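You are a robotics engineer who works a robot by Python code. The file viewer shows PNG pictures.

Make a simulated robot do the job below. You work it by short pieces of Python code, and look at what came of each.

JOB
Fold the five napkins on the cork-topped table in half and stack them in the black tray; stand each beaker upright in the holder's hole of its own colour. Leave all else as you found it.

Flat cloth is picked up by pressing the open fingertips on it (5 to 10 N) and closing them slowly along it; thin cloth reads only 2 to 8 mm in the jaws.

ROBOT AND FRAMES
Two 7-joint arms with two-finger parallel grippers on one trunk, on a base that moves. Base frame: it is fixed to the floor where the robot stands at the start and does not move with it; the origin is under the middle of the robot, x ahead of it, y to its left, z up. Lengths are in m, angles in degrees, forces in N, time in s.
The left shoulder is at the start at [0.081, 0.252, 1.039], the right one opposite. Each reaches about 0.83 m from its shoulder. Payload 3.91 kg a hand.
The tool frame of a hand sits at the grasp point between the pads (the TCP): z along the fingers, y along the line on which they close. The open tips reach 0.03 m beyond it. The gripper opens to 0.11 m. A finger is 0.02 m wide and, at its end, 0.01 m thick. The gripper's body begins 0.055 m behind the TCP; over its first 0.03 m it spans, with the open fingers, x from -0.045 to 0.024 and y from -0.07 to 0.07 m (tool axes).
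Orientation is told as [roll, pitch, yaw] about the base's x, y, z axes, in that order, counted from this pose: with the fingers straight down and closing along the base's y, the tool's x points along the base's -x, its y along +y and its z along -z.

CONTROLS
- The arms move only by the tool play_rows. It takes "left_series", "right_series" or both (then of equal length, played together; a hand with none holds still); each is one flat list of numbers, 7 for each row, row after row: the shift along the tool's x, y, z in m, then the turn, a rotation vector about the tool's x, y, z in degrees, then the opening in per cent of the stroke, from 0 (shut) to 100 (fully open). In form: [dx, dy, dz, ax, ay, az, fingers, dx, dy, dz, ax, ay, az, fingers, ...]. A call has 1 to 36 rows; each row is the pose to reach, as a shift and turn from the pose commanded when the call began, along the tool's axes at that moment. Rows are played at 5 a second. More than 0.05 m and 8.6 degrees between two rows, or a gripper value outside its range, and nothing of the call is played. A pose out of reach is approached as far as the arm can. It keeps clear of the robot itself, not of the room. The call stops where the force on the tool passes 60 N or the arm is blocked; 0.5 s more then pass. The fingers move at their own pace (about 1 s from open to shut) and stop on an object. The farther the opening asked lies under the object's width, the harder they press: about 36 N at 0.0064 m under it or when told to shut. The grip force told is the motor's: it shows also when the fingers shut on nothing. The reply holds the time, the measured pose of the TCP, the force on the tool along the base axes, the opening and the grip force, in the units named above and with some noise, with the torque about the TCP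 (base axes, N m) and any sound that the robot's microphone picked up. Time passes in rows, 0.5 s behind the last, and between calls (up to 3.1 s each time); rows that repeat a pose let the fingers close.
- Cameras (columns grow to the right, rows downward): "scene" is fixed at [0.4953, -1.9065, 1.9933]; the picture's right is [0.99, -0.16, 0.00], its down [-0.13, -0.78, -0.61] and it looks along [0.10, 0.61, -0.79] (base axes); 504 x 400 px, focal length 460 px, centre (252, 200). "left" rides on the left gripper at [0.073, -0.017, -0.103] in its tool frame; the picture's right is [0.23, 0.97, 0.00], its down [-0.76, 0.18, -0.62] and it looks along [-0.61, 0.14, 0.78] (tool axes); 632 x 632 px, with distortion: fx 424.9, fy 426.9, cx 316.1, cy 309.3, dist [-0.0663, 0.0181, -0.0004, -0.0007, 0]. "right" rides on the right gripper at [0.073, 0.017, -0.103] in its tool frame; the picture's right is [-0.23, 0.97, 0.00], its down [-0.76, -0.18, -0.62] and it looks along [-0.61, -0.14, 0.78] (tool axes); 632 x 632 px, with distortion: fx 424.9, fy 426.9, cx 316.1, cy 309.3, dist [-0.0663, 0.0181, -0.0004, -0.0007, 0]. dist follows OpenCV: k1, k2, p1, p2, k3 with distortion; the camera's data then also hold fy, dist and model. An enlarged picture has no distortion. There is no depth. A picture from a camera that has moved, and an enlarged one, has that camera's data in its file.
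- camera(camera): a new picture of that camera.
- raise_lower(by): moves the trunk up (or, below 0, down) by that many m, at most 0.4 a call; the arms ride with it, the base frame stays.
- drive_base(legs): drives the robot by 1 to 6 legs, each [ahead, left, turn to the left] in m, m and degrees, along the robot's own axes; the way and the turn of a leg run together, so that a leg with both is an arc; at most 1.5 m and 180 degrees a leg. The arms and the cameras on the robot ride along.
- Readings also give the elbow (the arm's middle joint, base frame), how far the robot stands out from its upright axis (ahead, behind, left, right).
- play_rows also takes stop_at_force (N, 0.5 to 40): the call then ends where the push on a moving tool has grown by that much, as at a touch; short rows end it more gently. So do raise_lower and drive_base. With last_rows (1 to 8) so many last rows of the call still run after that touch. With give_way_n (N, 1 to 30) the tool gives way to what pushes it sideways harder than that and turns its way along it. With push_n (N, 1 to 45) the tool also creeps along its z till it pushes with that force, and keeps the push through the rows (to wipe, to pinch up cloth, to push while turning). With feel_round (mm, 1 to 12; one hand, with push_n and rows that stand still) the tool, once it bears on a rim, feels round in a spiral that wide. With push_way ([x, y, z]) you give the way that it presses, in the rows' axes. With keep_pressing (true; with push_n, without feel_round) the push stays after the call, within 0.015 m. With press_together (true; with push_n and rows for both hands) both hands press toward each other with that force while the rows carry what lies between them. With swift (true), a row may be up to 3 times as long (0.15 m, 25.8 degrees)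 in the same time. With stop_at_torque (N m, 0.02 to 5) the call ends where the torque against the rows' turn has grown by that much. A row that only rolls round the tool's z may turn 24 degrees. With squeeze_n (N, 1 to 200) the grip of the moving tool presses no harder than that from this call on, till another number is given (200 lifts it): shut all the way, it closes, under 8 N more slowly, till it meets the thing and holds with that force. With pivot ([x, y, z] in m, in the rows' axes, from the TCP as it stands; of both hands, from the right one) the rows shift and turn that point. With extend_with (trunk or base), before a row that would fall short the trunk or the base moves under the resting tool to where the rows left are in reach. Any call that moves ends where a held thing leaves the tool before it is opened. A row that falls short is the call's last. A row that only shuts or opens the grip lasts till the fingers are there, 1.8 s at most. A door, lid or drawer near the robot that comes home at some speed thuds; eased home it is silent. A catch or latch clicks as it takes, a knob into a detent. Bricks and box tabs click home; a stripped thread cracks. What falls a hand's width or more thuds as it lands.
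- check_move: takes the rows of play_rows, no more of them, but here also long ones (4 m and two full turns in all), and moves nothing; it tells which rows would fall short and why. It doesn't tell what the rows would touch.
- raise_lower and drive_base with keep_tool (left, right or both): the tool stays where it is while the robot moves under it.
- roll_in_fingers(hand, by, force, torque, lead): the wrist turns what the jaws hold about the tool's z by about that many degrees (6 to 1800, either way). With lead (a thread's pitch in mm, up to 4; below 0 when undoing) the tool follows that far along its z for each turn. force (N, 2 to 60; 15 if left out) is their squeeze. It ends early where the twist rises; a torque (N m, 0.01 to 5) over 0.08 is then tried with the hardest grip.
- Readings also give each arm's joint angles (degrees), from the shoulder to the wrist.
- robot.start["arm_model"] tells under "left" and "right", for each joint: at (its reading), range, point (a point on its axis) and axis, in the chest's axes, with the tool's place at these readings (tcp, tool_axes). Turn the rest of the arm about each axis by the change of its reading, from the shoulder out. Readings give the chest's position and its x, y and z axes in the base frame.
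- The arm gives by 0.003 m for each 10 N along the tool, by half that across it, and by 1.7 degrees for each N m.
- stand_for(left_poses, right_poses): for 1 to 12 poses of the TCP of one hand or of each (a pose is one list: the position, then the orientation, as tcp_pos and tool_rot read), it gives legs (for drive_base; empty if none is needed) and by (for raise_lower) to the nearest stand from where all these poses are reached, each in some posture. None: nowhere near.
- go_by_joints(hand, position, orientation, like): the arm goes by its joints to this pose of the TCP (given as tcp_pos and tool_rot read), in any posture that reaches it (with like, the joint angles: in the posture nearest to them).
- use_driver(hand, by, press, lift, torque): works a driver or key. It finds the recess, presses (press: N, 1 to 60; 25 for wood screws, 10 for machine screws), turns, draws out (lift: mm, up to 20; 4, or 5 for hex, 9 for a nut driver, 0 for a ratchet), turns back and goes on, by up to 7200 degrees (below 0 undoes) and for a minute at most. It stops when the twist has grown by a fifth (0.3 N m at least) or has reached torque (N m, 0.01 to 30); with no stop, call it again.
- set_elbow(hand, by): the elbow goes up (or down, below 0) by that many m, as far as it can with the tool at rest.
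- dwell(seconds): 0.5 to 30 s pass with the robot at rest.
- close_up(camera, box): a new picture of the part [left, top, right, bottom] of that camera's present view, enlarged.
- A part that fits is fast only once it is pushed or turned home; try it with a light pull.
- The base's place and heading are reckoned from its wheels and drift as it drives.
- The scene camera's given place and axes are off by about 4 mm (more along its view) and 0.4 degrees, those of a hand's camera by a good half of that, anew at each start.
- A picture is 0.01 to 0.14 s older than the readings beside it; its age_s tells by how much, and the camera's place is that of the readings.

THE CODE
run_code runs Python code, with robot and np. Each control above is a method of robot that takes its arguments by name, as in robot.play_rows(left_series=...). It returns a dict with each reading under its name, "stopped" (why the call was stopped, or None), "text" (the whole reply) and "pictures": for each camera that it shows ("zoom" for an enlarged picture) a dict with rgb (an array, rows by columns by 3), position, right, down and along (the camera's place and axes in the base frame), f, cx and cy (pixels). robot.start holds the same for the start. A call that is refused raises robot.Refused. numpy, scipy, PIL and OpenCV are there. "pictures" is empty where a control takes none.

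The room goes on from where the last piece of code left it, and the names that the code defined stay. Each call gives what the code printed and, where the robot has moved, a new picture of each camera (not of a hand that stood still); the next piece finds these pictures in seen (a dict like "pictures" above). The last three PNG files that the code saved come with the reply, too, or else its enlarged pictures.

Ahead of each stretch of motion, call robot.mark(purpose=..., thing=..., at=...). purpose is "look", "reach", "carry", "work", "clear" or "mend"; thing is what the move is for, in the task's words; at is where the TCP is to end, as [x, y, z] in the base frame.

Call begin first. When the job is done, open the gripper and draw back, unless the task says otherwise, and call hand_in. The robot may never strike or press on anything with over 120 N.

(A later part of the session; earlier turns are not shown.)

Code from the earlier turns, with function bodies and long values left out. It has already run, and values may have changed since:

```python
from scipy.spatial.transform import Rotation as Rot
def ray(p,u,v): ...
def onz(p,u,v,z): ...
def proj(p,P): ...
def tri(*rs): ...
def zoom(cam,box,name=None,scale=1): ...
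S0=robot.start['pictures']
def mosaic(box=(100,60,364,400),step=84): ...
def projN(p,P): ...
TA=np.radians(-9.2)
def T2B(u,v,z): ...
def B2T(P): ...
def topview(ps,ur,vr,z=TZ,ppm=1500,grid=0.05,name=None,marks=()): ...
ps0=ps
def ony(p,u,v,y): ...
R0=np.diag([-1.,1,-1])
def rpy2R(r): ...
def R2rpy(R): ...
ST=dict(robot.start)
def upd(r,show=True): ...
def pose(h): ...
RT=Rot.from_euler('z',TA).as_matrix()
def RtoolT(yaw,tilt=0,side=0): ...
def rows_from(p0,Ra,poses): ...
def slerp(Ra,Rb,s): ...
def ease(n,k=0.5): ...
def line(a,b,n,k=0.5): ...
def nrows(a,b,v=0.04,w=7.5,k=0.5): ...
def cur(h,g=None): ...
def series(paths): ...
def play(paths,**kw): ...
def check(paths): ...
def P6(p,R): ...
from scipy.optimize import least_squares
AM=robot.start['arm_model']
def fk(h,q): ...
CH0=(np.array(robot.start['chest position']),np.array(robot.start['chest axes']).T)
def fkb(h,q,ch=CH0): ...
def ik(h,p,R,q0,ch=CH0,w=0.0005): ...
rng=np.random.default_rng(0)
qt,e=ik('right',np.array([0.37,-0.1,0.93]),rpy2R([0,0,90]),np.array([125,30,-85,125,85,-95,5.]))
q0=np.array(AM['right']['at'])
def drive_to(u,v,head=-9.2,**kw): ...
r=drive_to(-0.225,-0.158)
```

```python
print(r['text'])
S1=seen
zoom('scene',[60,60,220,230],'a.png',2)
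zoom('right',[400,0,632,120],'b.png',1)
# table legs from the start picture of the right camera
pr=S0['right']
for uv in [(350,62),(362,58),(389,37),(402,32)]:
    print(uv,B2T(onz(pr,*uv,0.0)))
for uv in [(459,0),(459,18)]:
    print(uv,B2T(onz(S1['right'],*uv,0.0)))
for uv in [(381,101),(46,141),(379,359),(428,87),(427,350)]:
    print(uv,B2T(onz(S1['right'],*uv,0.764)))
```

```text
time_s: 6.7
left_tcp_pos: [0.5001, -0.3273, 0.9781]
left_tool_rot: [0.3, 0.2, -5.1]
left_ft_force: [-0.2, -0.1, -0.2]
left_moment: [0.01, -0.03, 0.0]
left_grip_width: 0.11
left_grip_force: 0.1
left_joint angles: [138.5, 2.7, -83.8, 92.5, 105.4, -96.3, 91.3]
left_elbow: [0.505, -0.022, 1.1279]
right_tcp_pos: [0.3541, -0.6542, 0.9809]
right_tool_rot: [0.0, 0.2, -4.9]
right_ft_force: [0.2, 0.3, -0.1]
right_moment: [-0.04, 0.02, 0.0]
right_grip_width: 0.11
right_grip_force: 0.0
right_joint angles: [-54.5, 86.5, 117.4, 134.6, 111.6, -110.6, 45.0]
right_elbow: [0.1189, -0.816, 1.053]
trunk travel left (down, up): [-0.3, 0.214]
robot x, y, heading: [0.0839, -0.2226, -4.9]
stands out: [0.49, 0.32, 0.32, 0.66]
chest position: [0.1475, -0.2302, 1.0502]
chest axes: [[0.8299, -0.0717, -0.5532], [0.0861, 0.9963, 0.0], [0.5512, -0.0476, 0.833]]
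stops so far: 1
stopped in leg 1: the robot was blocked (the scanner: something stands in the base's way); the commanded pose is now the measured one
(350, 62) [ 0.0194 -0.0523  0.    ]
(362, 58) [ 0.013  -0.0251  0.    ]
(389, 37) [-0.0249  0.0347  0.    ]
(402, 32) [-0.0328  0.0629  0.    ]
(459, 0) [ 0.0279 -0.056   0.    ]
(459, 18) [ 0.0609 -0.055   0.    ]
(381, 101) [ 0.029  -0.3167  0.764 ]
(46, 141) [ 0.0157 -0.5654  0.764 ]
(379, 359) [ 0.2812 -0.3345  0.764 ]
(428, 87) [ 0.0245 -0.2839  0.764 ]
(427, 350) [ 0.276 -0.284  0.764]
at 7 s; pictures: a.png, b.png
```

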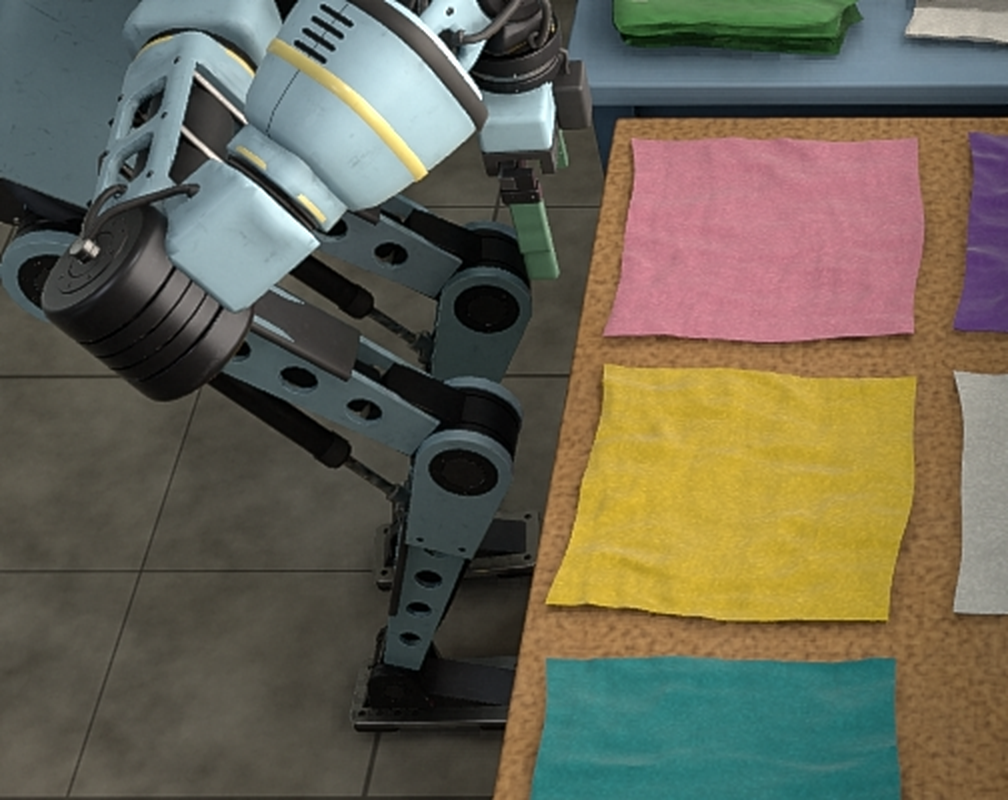

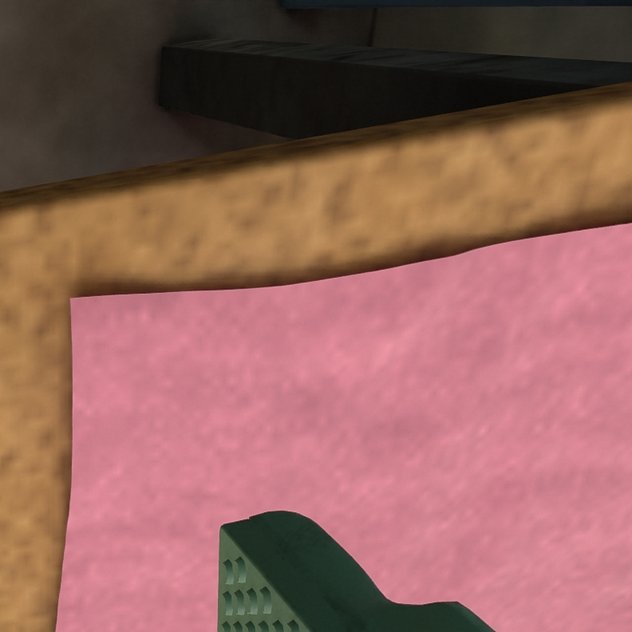

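```python
r=drive_to(-0.312,-0.158)
a=cur('left'); b=(T2B(0.149,-0.057,0.92),RtoolT(-90),42)
n=nrows(a,b); print(n)
PL=line(a,b,n)
check({'left':PL});
```

```text
leg [-0.012350327673708836, -0.1775427481093219, -4.299999999999999]
t 9.2 stopped None
  left T [ 0.1121 -0.2245  0.9781] rot [0.3, 0.1, -9.2] F [0.0, -0.1, -0.1] M [0.01, 0.0, 0.0] w 0.11 0.1 q [138.5, 2.7, -83.8, 92.5, 105.4, -96.3, 91.3] elb [0.486, -0.2269, 1.128]
  right T [-0.0049 -0.5629  0.9808] rot [0.0, 0.2, -9.1] F [0.2, 0.1, -0.5] M [-0.02, 0.03, 0.0] w 0.11 0.0 q [-54.5, 86.5, 117.4, 134.6, 111.6, -110.6, 45.0] elb [0.0428, -0.9902, 1.053]
  base [0.0482, -0.4005, -9.1] [-0.3131 -0.1614] chest [0.1135, -0.4083, 1.0503]
  > stops so far: 1
16
every row is in reach
at 9 s; pictures: scene, right, left
```

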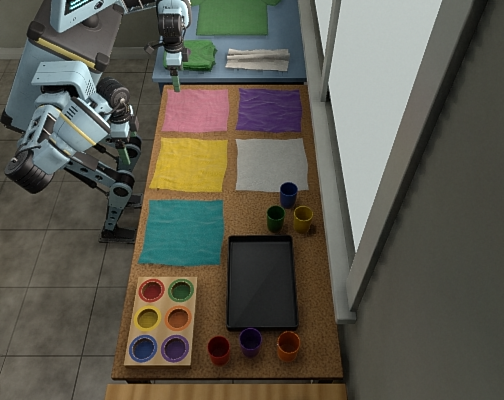

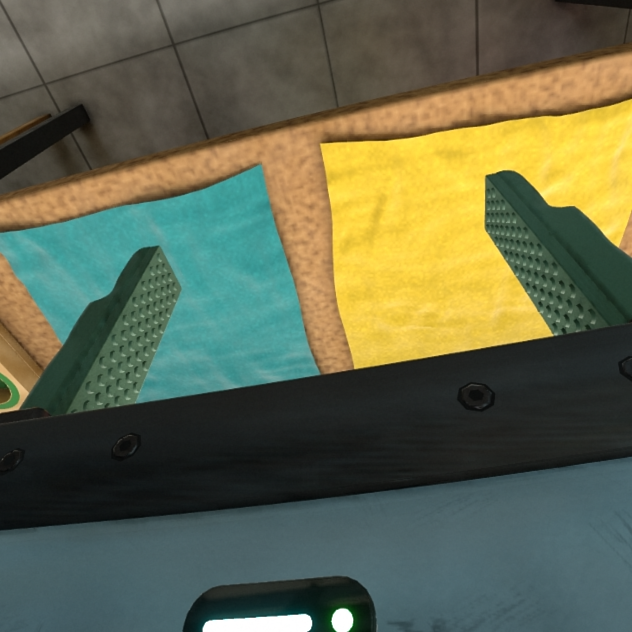

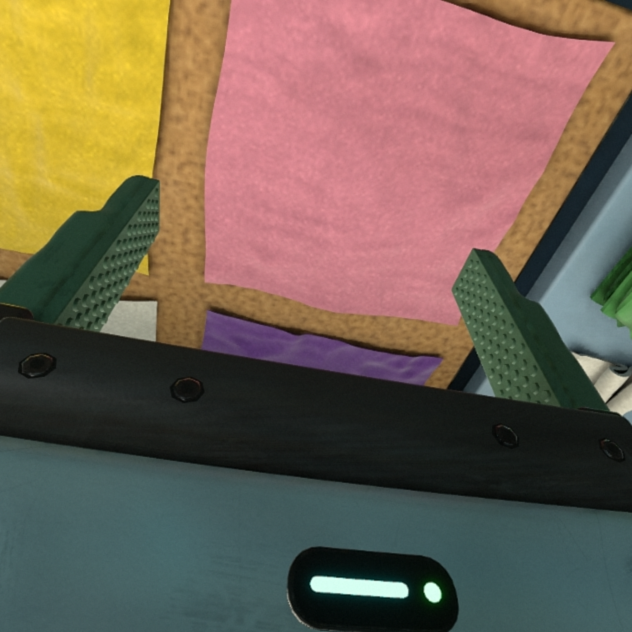

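```python
robot.mark(purpose='reach',thing='pink napkin',at=[float(x) for x in T2B(0.149,-0.057,0.92)])
r=play({'left':PL})
qt,e=ik('right',np.array([0.46,-0.1,0.92]),rpy2R([0,0,90]),np.array(ST['left_joint angles'],float));print(qt,e)
robot.mark(purpose='reach',thing='pink napkin',at=[float(x) for x in T2B(0.149,-0.257,0.92)])
r=upd(robot.go_by_joints(hand='right',position=[float(x) for x in T2B(0.149,-0.257,0.92)],orientation=[float(x) for x in R2rpy(RtoolT(90))],like=[float(x) for x in qt]))
```

```text
t 13.1 stopped None
  left T [ 0.1494 -0.0566  0.92  ] rot [-0.2, -0.1, -99.5] F [0.1, 0.0, -0.4] M [0.0, 0.02, 0.0] w 0.0454 0.1 q [126.8, 30.6, -81.3, 110.3, 96.4, -98.6, -10.0] elb [0.49, -0.068, 1.0609]
  right T [-0.0048 -0.563   0.9809] rot [0.0, 0.2, -9.1] F [0.4, 0.2, -0.3] M [-0.02, 0.05, 0.0] w 0.11 0.1 q [-54.5, 86.5, 117.4, 134.7, 111.6, -110.6, 45.0] elb [0.0428, -0.9902, 1.053]
  base [0.0481, -0.4007, -9.1] [-0.3132 -0.1617] chest [0.1135, -0.4083, 1.0504]
  > left joints allow a turn about the tool's z of: [160.0, -180.0]
  > stops so far: 1
[126.8495  30.3851 -81.4008 110.4663  96.2725 -98.5883  -9.2376] 8.155356834007358e-07
t 20.6 stopped None
  left T [ 0.1493 -0.0567  0.9198] rot [-0.3, -0.1, -99.5] F [-0.2, 0.1, -0.1] M [-0.01, -0.03, 0.0] w 0.0454 0.0 q [126.1, 30.5, -80.7, 110.3, 96.0, -99.1, -9.9] elb [0.4901, -0.068, 1.058]
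  right T [ 0.1489 -0.2567  0.9202] rot [0.0, 0.2, 80.7] F [0.0, 0.2, -0.3] M [-0.02, 0.01, 0.0] w 0.11 0.0 q [124.5, 29.6, -78.8, 110.3, 94.8, -100.9, -8.7] elb [0.368, -0.845, 1.051]
  base [0.0482, -0.4007, -9.1] [-0.3131 -0.1616] chest [0.1134, -0.4084, 1.051]
  > stops so far: 1
at 21 s; pictures: scene, right, left
```

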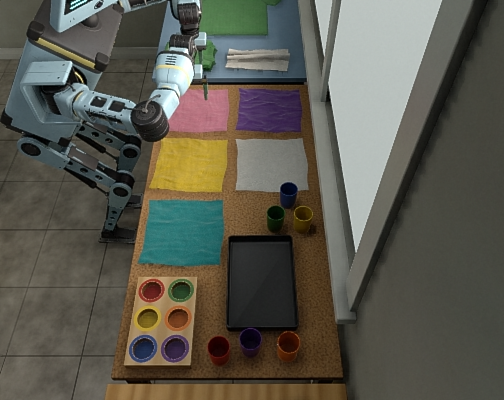

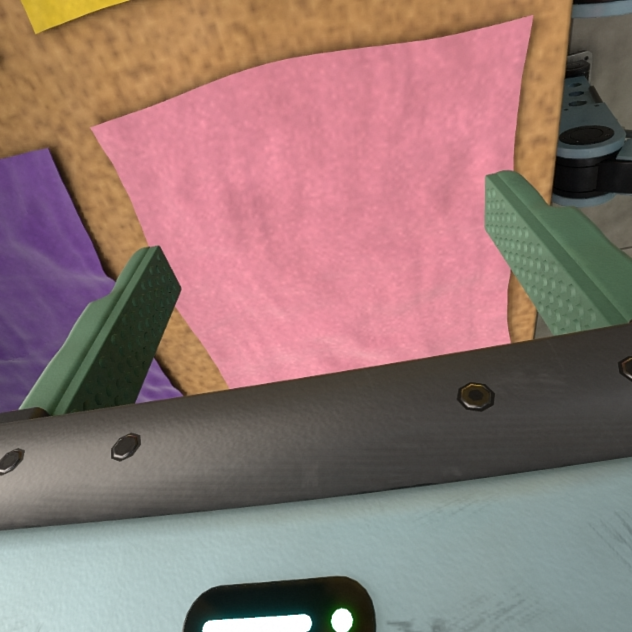

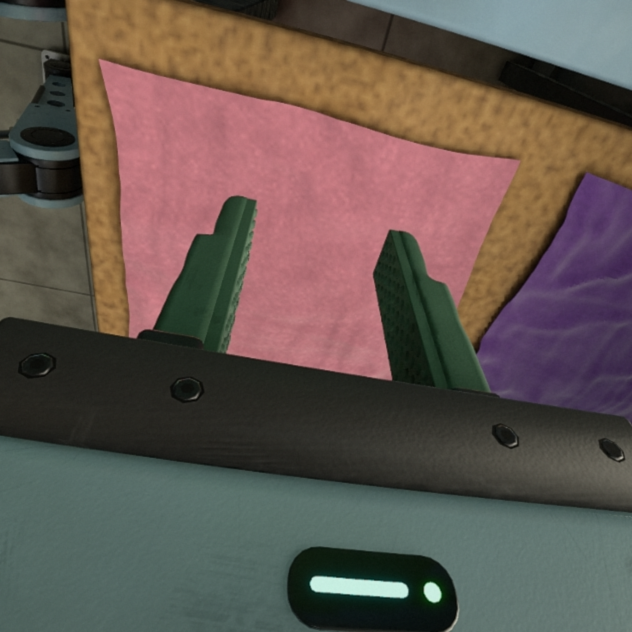

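```python
S2=seen
topview([S2['left']],(-0.03,0.33),(-0.32,0.03),z=0.764,ppm=2000,name='a.png')
topview([S2['right']],(-0.03,0.33),(-0.35,0.0),z=0.764,ppm=2000,name='b.png')
for h,uvs in(('left',[(99,59),(520,160)]),('right',[(533,15),(91,127)])):
    P=[B2T(onz(S2[h],*uv,0.764)) for uv in uvs]; print(h,P,np.mean(P,0),np.linalg.norm(P[0]-P[1]))
```

```text
left [array([ 0.0242, -0.0417,  0.764 ]), array([ 0.2743, -0.041 ,  0.764 ])] [ 0.1492 -0.0413  0.764 ] 0.2500800092133686
right [array([ 0.0253, -0.2918,  0.764 ]), array([ 0.2773, -0.2937,  0.764 ])] [ 0.1513 -0.2928  0.764 ] 0.2519928144737948
at 21 s; pictures: a.png, b.png
```

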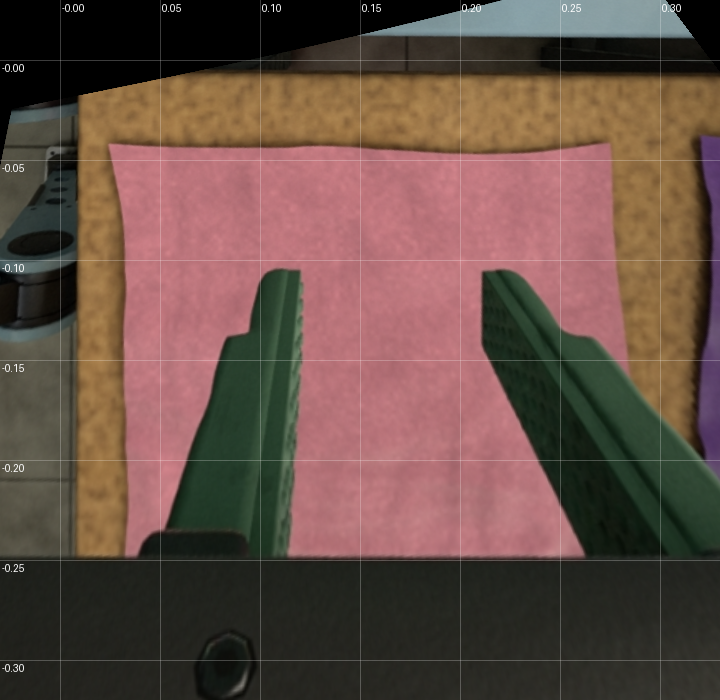

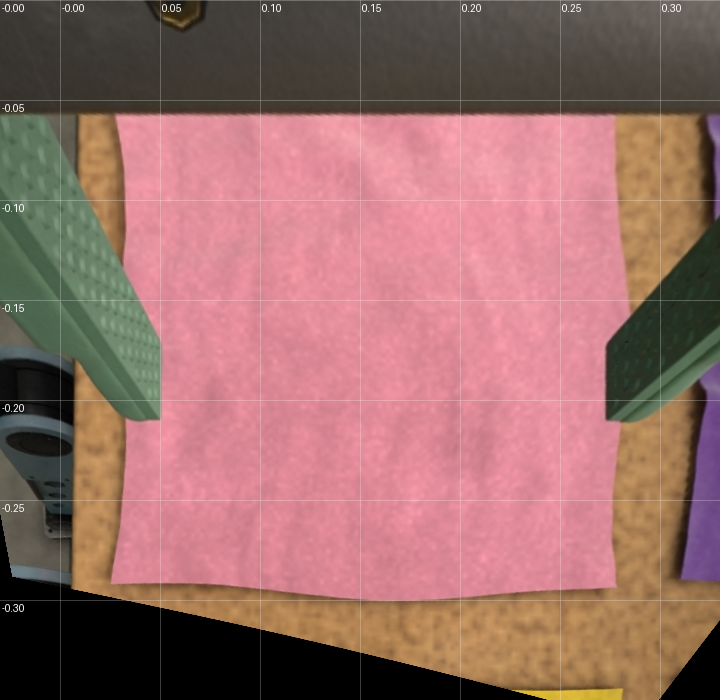

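```python
def go2(tl,tr,v=0.04,k=0.6,**kw):
    al,ar=cur('left'),cur('right')
    n=max(nrows(al,tl,v,k=k),nrows(ar,tr,v,k=k))
    return play({'left':line(al,tl,n,k),'right':line(ar,tr,n,k)},**kw)
def pinch(g0=42,N=7,nstill=7,nclose=10):
    rows=[]
    for i in range(nstill): rows+=[0,0,0,0,0,0,g0]
    for g in np.linspace(g0,0,nclose+1)[1:]: rows+=[0,0,0,0,0,0,float(g)]
    rows+=[0,0,0,0,0,0,0]
    return upd(robot.play_rows(left_series=rows,right_series=rows,push_n=N))
robot.mark(purpose='reach',thing='pink napkin',at=[float(x) for x in T2B(0.152,-0.070,0.794)])
r=go2((T2B(0.152,-0.070,0.801),RtoolT(-90),42),(T2B(0.156,-0.270,0.801),RtoolT(90),42),v=0.025)
robot.mark(purpose='work',thing='pink napkin',at=[float(x) for x in T2B(0.152,-0.070,0.792)])
r=pinch()
```

```text
t 22.4 stopped None
  left T [ 0.1523 -0.0704  0.801 ] rot [0.1, -0.1, -99.0] F [-0.2, -0.2, -0.5] M [0.03, -0.02, 0.0] w 0.0454 0.1 q [115.5, 28.9, -89.0, 109.5, 82.3, -89.5, -9.3] elb [0.4901, -0.0781, 0.997]
  right T [ 0.156  -0.2706  0.8009] rot [0.0, -0.1, 80.8] F [0.2, 0.0, 0.0] M [-0.01, 0.03, 0.0] w 0.0461 0.0 q [113.5, 32.6, -86.5, 110.6, 81.4, -91.1, -12.2] elb [0.354, -0.8582, 0.989]
  base [0.0482, -0.4007, -9.1] [-0.3131 -0.1616] chest [0.1134, -0.4085, 1.0502]
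  > left joints allow a turn about the tool's z of: [160.0, -180.0]
  > right joints allow a turn about the tool's z of: [190.0, -160.0]
  > stops so far: 1
t 28.2 stopped None
  left T [ 0.1524 -0.0707  0.792 ] rot [0.2, -0.1, -98.8] F [0.0, -1.9, 5.0] M [-0.02, 0.0, 0.04] w 0.002 36.1 q [114.4, 28.7, -89.3, 109.1, 81.0, -89.1, -9.3] elb [0.4902, -0.0781, 0.991]
  right T [ 0.1557 -0.2697  0.7886] rot [-0.1, -0.4, 81.1] F [0.3, 2.0, 8.7] M [-0.03, 0.07, 0.01] w 0.002 35.7 q [112.0, 32.6, -86.9, 110.3, 79.8, -90.0, -12.9] elb [0.3529, -0.858, 0.9812]
  base [0.0482, -0.4007, -9.1] [-0.3131 -0.1616] chest [0.1127, -0.4083, 1.0505]
  > left joints allow a turn about the tool's z of: [160.0, -190.0]
  > right joints allow a turn about the tool's z of: [190.0, -160.0]
  > stops so far: 1
at 28 s; pictures: scene, right, left
```

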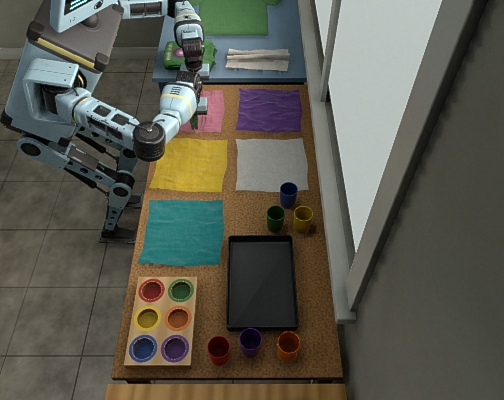

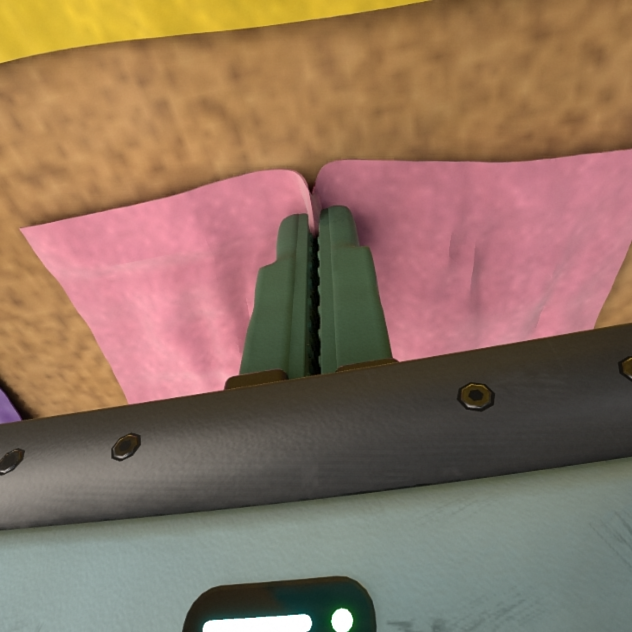

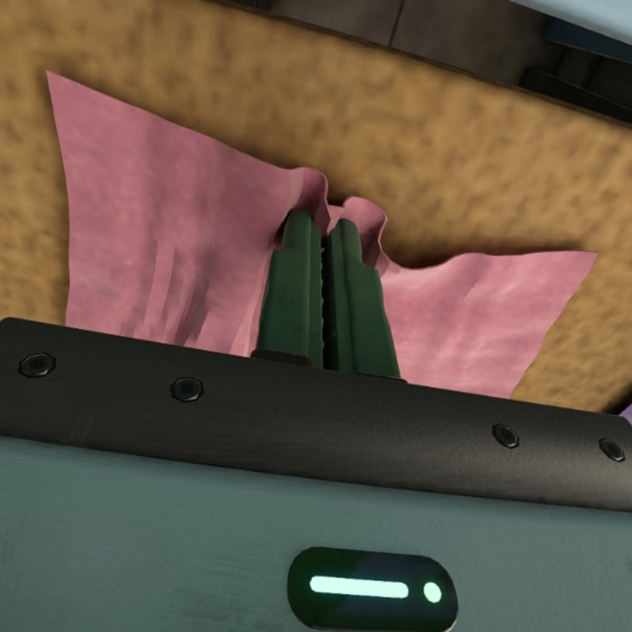

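```python
S3=seen
zoom('left',[240,130,420,310],'a.png')
zoom('right',[230,120,410,300],'b.png')
zoom('scene',[150,75,240,147],'c.png',2);
for h,uvs in(('left',[(46,70),(599,253)]),('right',[(20,228)])):
    P=[B2T(onz(S3[h],*uv,0.764)) for uv in uvs]; print(h,P)
```

```text
left [array([ 0.0661, -0.033 ,  0.764 ]), array([ 0.2536, -0.0487,  0.764 ])]
right [array([ 0.2515, -0.3003,  0.764 ])]
at 28 s; pictures: a.png, b.png, c.png
```

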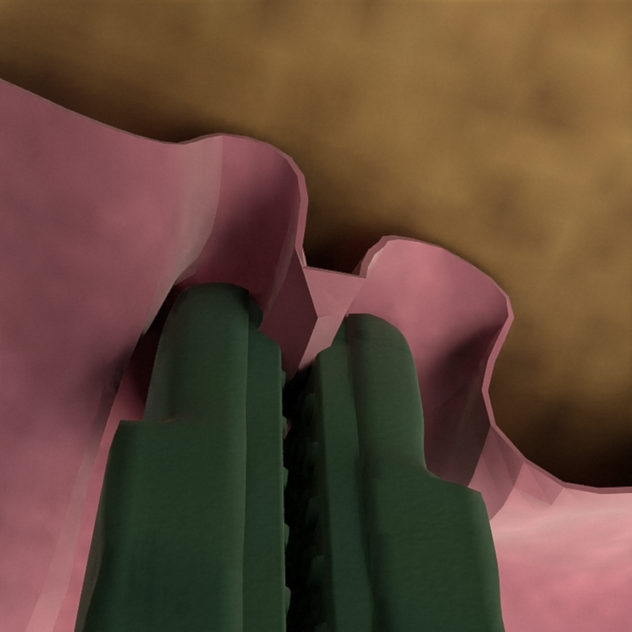

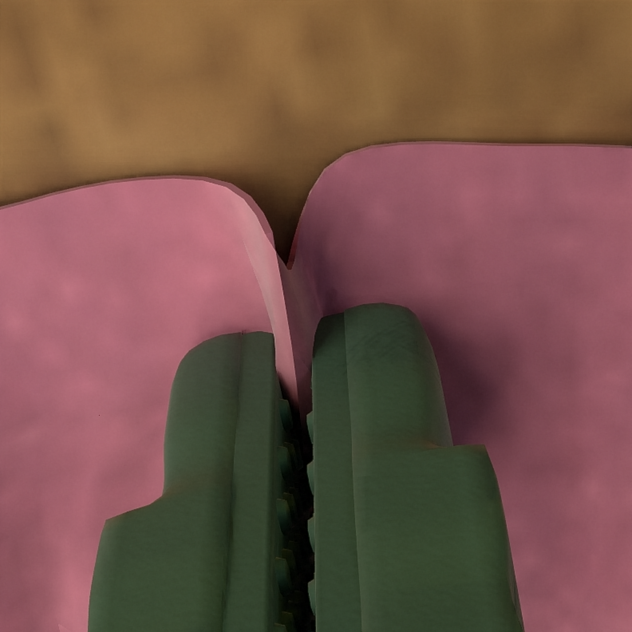

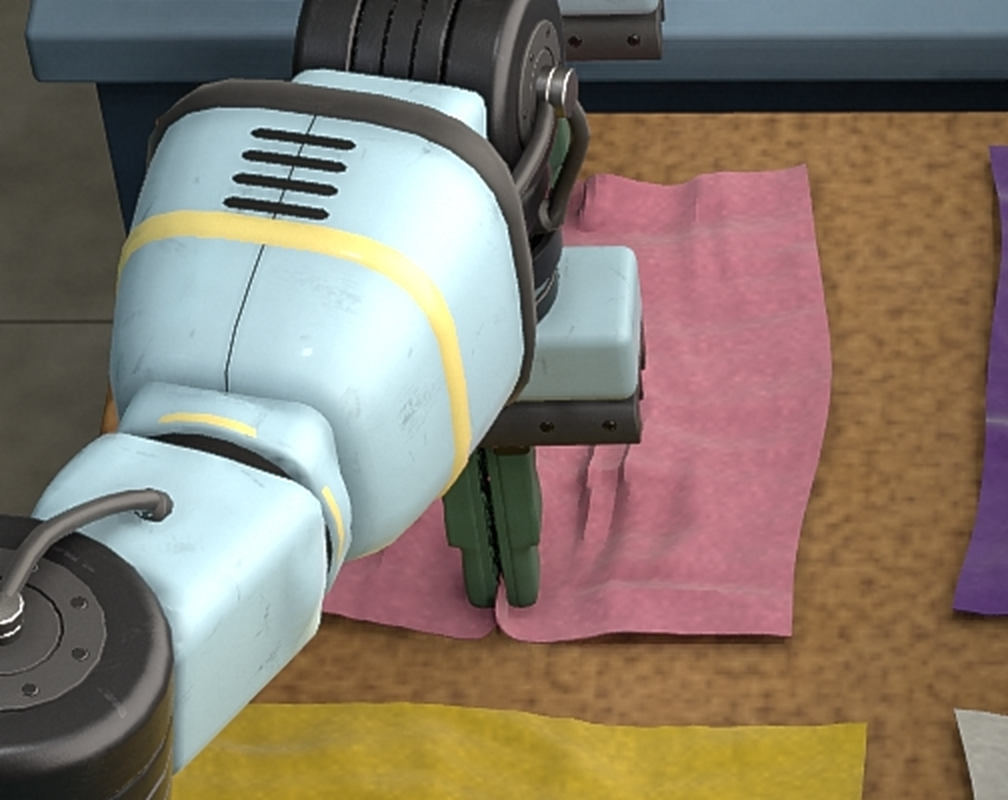

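```python
robot.mark(purpose='work',thing='pink napkin',at=[float(x) for x in T2B(0.152,-0.071,0.97)])
r=go2((T2B(0.153,-0.0715,0.97),RtoolT(-90),0),(T2B(0.155,-0.269,0.968),RtoolT(90),0),v=0.02,k=0.8)
zoom('scene',[140,50,250,138],'c.png',2);
```

```text
t 31.3 stopped None
  left T [ 0.1529 -0.0717  0.9665] rot [0.2, 0.1, -99.3] F [-0.1, -0.4, -0.5] M [0.01, -0.01, 0.0] w 0.002 36.0 q [133.2, 27.3, -81.2, 105.9, 101.9, -100.3, -9.8] elb [0.4899, -0.086, 1.096]
  right T [ 0.1551 -0.2686  0.9644] rot [-0.1, 0.2, 80.5] F [0.4, 0.5, -0.1] M [0.0, 0.06, 0.01] w 0.002 35.8 q [132.7, 31.1, -81.0, 107.7, 101.7, -100.7, -11.4] elb [0.3589, -0.8511, 1.092]
  base [0.0481, -0.4007, -9.1] [-0.3132 -0.1617] chest [0.1134, -0.4082, 1.0508]
  > left joints allow a turn about the tool's z of: [160.0, -190.0]
  > right joints allow a turn about the tool's z of: [200.0, -160.0]
  > stops so far: 1
at 31 s; pictures: scene, right, left, c.png
```

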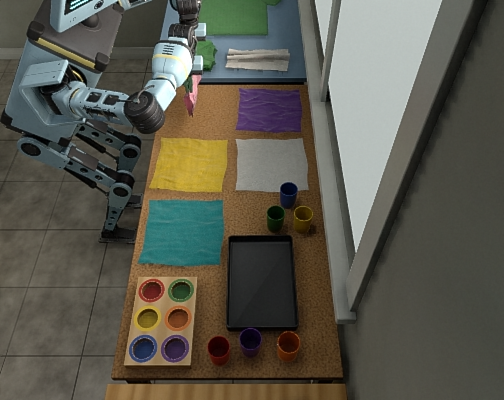

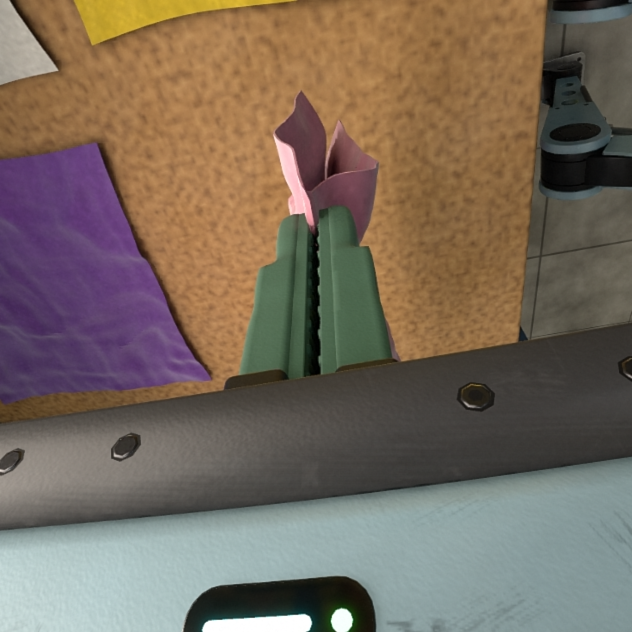

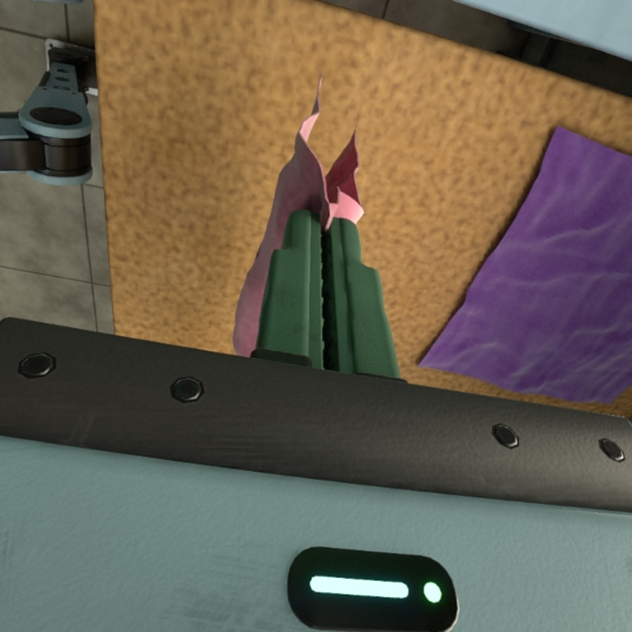

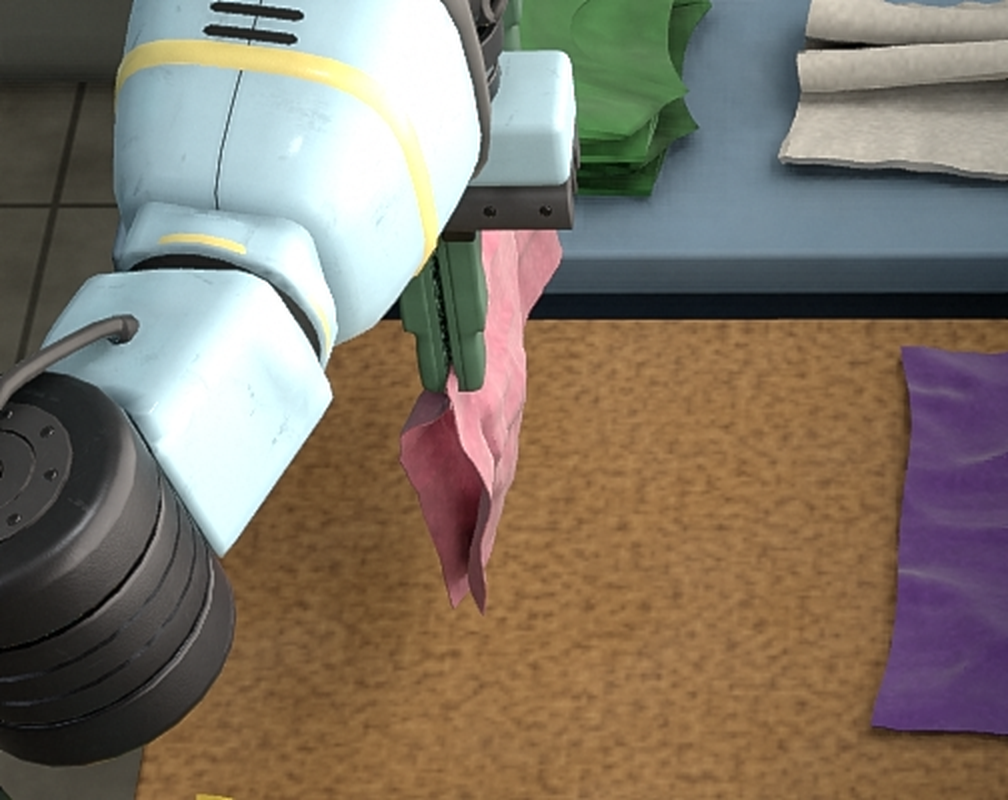

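```python
S4=seen
zs=zoom('scene',[140,50,250,138])
print(B2T(tri(ray(zs,484/2,613/2),ray(S4['right'],301,90))[0]),tri(ray(zs,484/2,613/2),ray(S4['right'],301,90))[1])
print(B2T(tri(ray(zs,453/2,609/2),ray(S4['right'],339,120))[0]),tri(ray(zs,453/2,609/2),ray(S4['right'],339,120))[1])
for h,uv in(('left',(321,73)),('left',(356,129)),('right',(301,90)),('right',(339,120))):
    print(h,[B2T(onz(S4[h],*uv,z)) for z in (0.81,0.83,0.85)])
print(tri(ray(zs,562/2,262/2),ray(S4['left'],356,129)))
zoom('left',[220,60,420,260],'a.png')
zoom('right',[220,60,420,260],'b.png');
```

```text
[ 0.1542 -0.3025  0.8501] [2.4418888407583108e-05, 2.4418888407427196e-05]
[ 0.139  -0.281   0.8333] [0.0008414949115413521, 0.0008414949115413744]
left [array([ 0.1487, -0.0375,  0.81  ]), array([ 0.1477, -0.0345,  0.83  ]), array([ 0.1467, -0.0315,  0.85  ])]
left [array([ 0.1757, -0.0619,  0.81  ]), array([ 0.1726, -0.057 ,  0.83  ]), array([ 0.1695, -0.0521,  0.85  ])]
right [array([ 0.1573, -0.2953,  0.81  ]), array([ 0.1557, -0.2989,  0.83  ]), array([ 0.1541, -0.3024,  0.85  ])]
right [array([ 0.14  , -0.2748,  0.81  ]), array([ 0.1398, -0.28  ,  0.83  ]), array([ 0.1396, -0.2851,  0.85  ])]
(array([ 0.5418, -0.3738,  0.8348]), [0.001965146614897282, 0.001965146614897357])
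at 32 s; pictures: a.png, b.png
```

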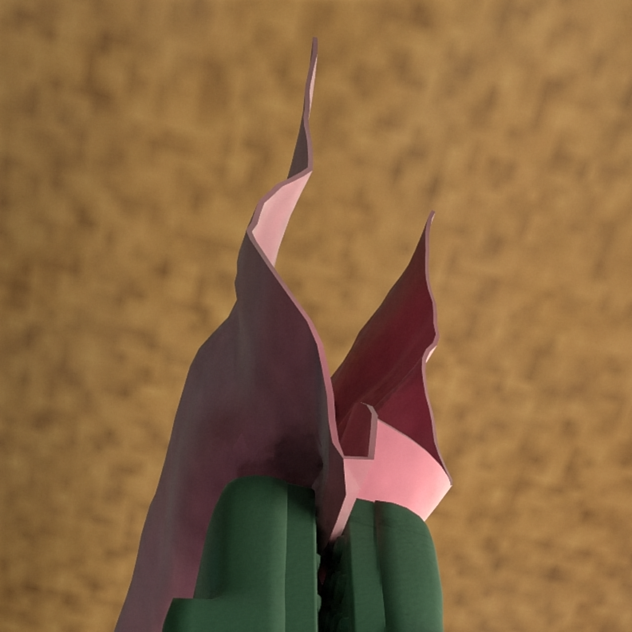

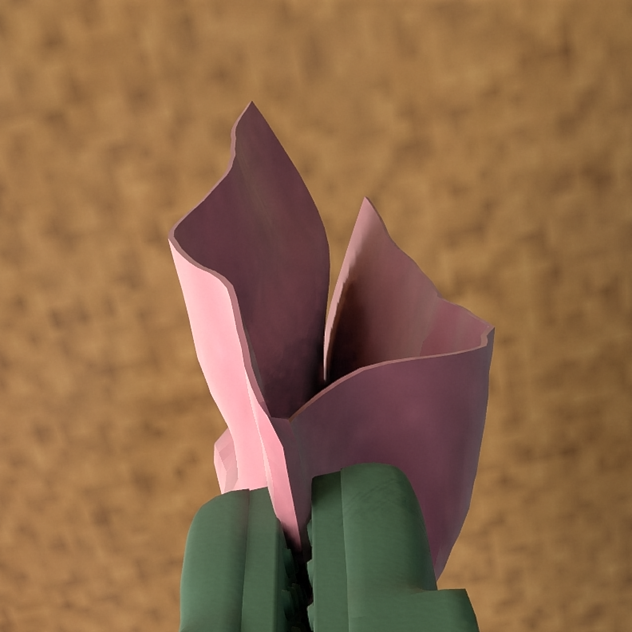

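```python
robot.mark(purpose='carry',thing='pink napkin',at=[float(x) for x in T2B(0.255,-0.78,0.966)])
r=drive_to(-0.21,-0.87)
```

```text
leg [0.10256546896116442, -0.708438156096231, -0.09999999999999964]
t 38.0 stopped None
  left T [ 0.2574 -0.7817  0.9662] rot [0.1, 0.2, -99.7] F [0.0, -0.5, -0.5] M [0.01, 0.01, 0.01] w 0.002 35.6 q [133.2, 27.3, -81.2, 105.9, 101.8, -100.3, -9.8] elb [0.4821, -0.8019, 1.0958]
  right T [ 0.2583 -0.9789  0.9641] rot [-0.1, 0.1, 80.1] F [0.2, 0.6, -0.4] M [-0.02, 0.02, 0.01] w 0.002 35.7 q [132.6, 31.2, -80.9, 107.6, 101.6, -100.7, -11.5] elb [0.3448, -1.5671, 1.092]
  base [0.0413, -1.1136, -9.5] [-0.2059 -0.8665] chest [0.1027, -1.123, 1.0509]
  > stops so far: 1
at 38 s; pictures: scene, right, left
```

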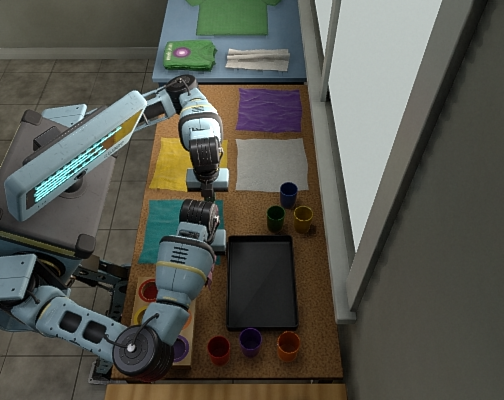

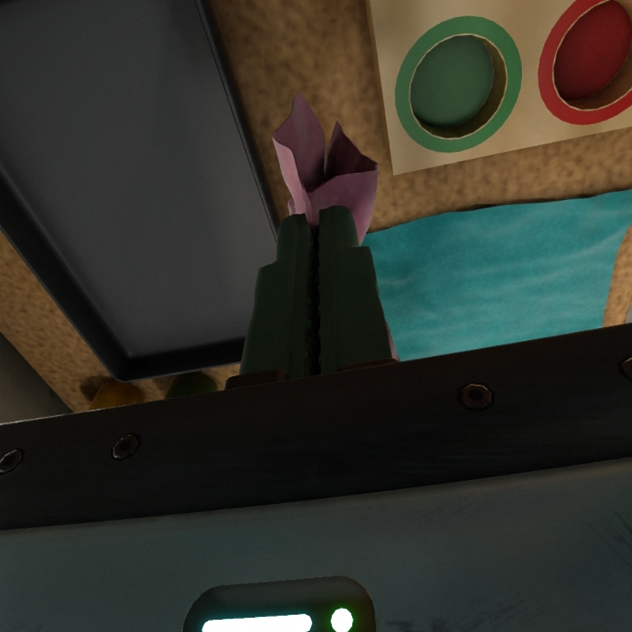

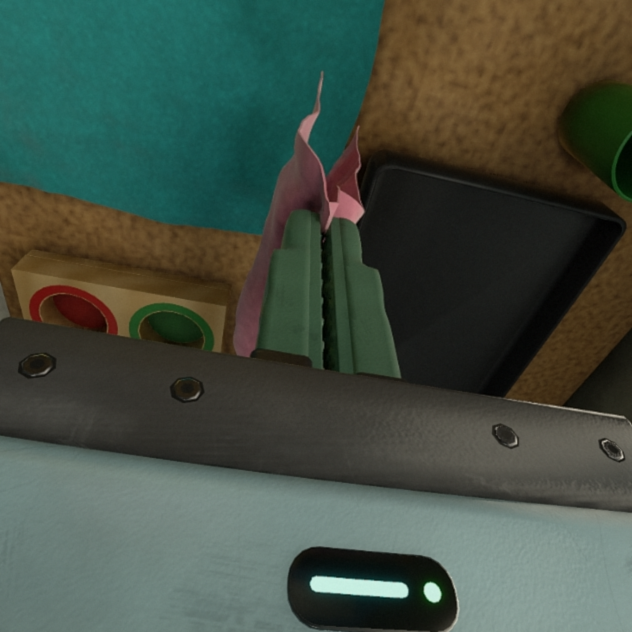

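```python
S5=seen
def bright(p,g=0.6):
    q=dict(p); q['rgb']=(255*(p['rgb']/255.)**g).astype(np.uint8); return q
topview([bright(S5['left'])],(0.0,0.6),(-1.12,-0.68),z=0.792,ppm=1600,name='a.png')
topview([bright(S5['right'])],(0.0,0.6),(-1.12,-0.68),z=0.792,ppm=1600,name='b.png')
topview([bright(p) for p in ps0],(0.0,0.6),(-1.2,-0.68),z=0.792,ppm=1600,name='c.png');
```

```text
at 38 s; pictures: a.png, b.png, c.png
```

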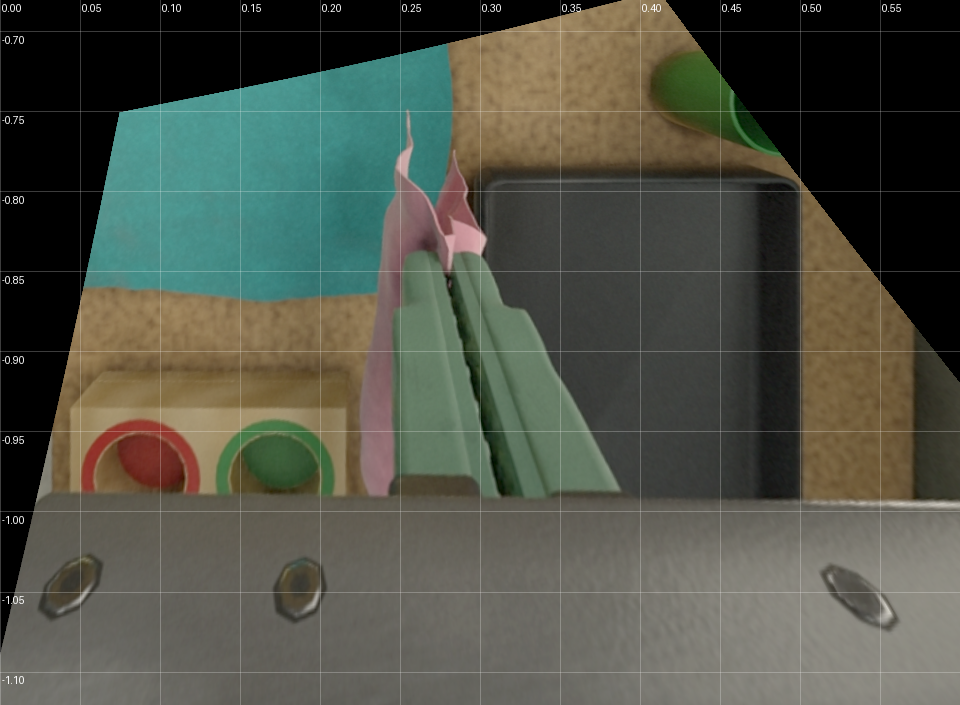

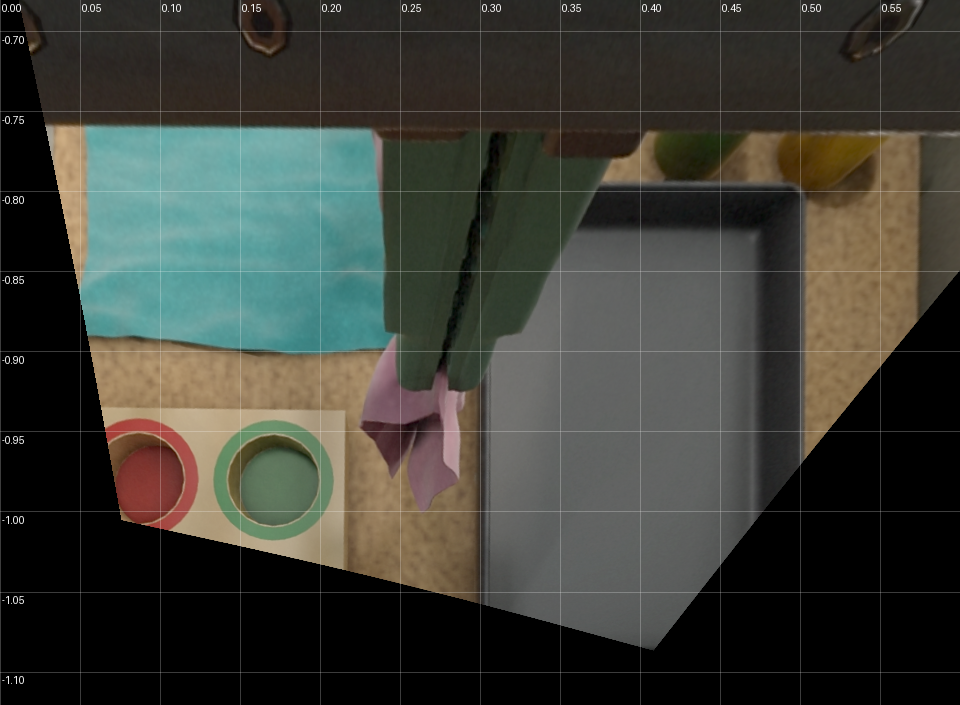

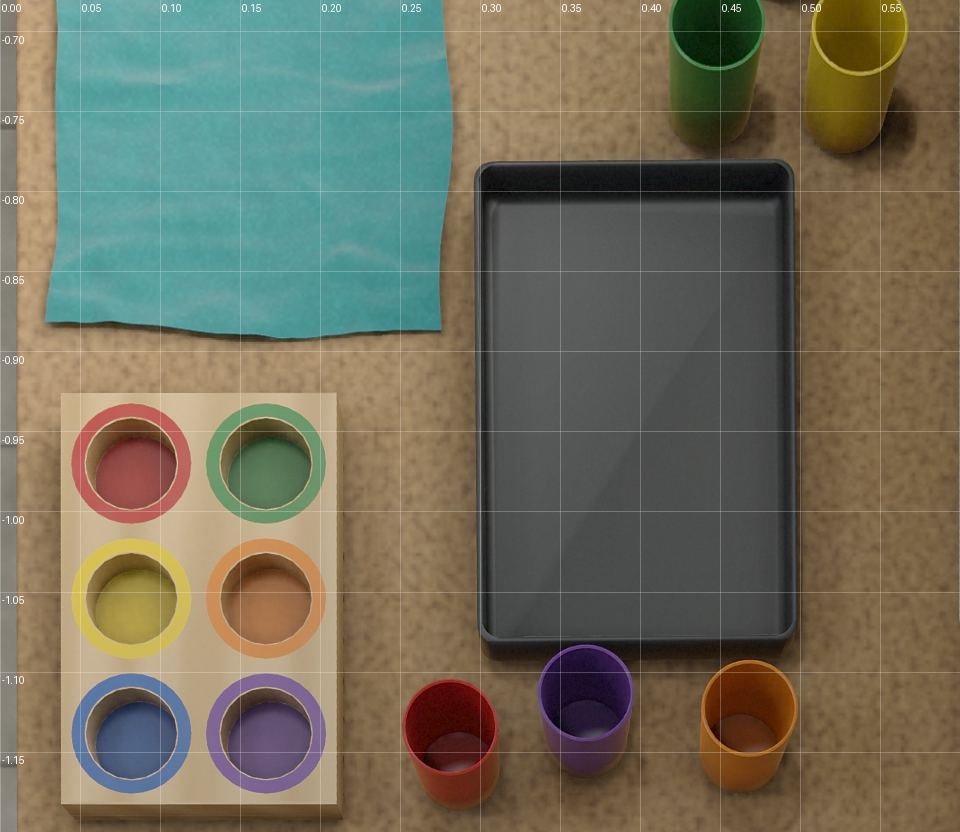

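```python
from scipy.interpolate import PchipInterpolator
def tipT(h):
    p,R=pose(h); return B2T(p+0.03*R[:,2])
def tp(h,u,v,z,tilt,g,yaw=None):
    R=RtoolT((-90 if h=='left' else 90) if yaw is None else yaw,tilt)
    return (T2B(u,v,z)-0.03*R[:,2],R,g)
def spl(W,counts):
    """W waypoints (first = present), counts rows per segment"""
    t=np.r_[0,np.cumsum(counts)]; f=PchipInterpolator(t,np.array(W,float),axis=0)
    return f(np.arange(1,t[-1]+1))
def two(W,counts,half=0.0985,dz=(0.001,-0.001),tilt0=0,g0=None):
    """W rows: u, v centre, tip z, tilt, grip"""
    out={}
    for h,sg,d in(('left',1,dz[0]),('right',-1,dz[1])):
        t0=tipT(h); w=[[t0[0],t0[1],t0[2],tilt0,W[0][4] if g0 is None else g0]]+[[a[0],a[1]+sg*half,a[2]+d,a[3],a[4]] for a in W]
        out[h]=[tp(h,*x) for x in spl(w,counts)]
    return out
vc=-0.943
W=[[0.36,-0.925,0.925,7,0],[0.448,vc,0.905,12,0],[0.460,vc,0.885,13,0],[0.449,vc,0.868,14,0],[0.425,vc,0.853,17,0],[0.398,vc,0.833,20,0],[0.375,vc,0.806,23,0],[0.358,vc,0.779,25,0]]
PP=two(W,[5,5,3,2,3,3,3,4])
print(tipT('left'),tipT('right'))
c=check(PP)
```

```text
[ 0.2574 -0.7816  0.9362] [ 0.2584 -0.9789  0.9341]
every row is in reach
at 39 s; pictures: scene
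```

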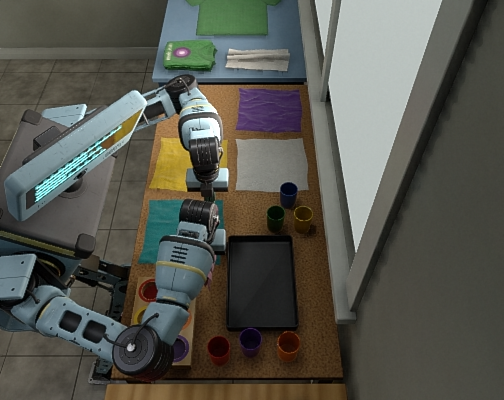

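```python
robot.mark(purpose='carry',thing='pink napkin',at=[float(x) for x in PP['left'][-1][0]])
r=play(PP)
zoom('scene',[210,225,320,335],'c.png',2);
```

```text
t 45.0 stopped None
  left T [ 0.3446 -0.8439  0.8074] rot [25.1, 0.0, -99.4] F [-0.8, -0.4, -0.2] M [-0.05, -0.05, -0.01] w 0.002 36.0 q [121.7, 17.2, -98.2, 100.2, 61.3, -79.8, -2.3] elb [0.494, -0.861, 1.025]
  right T [ 0.345  -1.0402  0.8057] rot [-24.7, -0.2, 80.8] F [0.2, 0.7, -0.1] M [0.02, 0.03, 0.01] w 0.002 36.1 q [116.7, 42.0, -92.6, 112.4, 58.9, -77.5, -16.0] elb [0.3061, -1.615, 1.007]
  base [0.0413, -1.1133, -9.5] [-0.206  -0.8662] chest [0.1025, -1.1219, 1.0513]
  > left joints allow a turn about the tool's z of: [180.0, -240.0]
  > right joints allow a turn about the tool's z of: [260.0, -170.0]
  > stops so far: 1
at 45 s; pictures: scene, right, left, c.png
```

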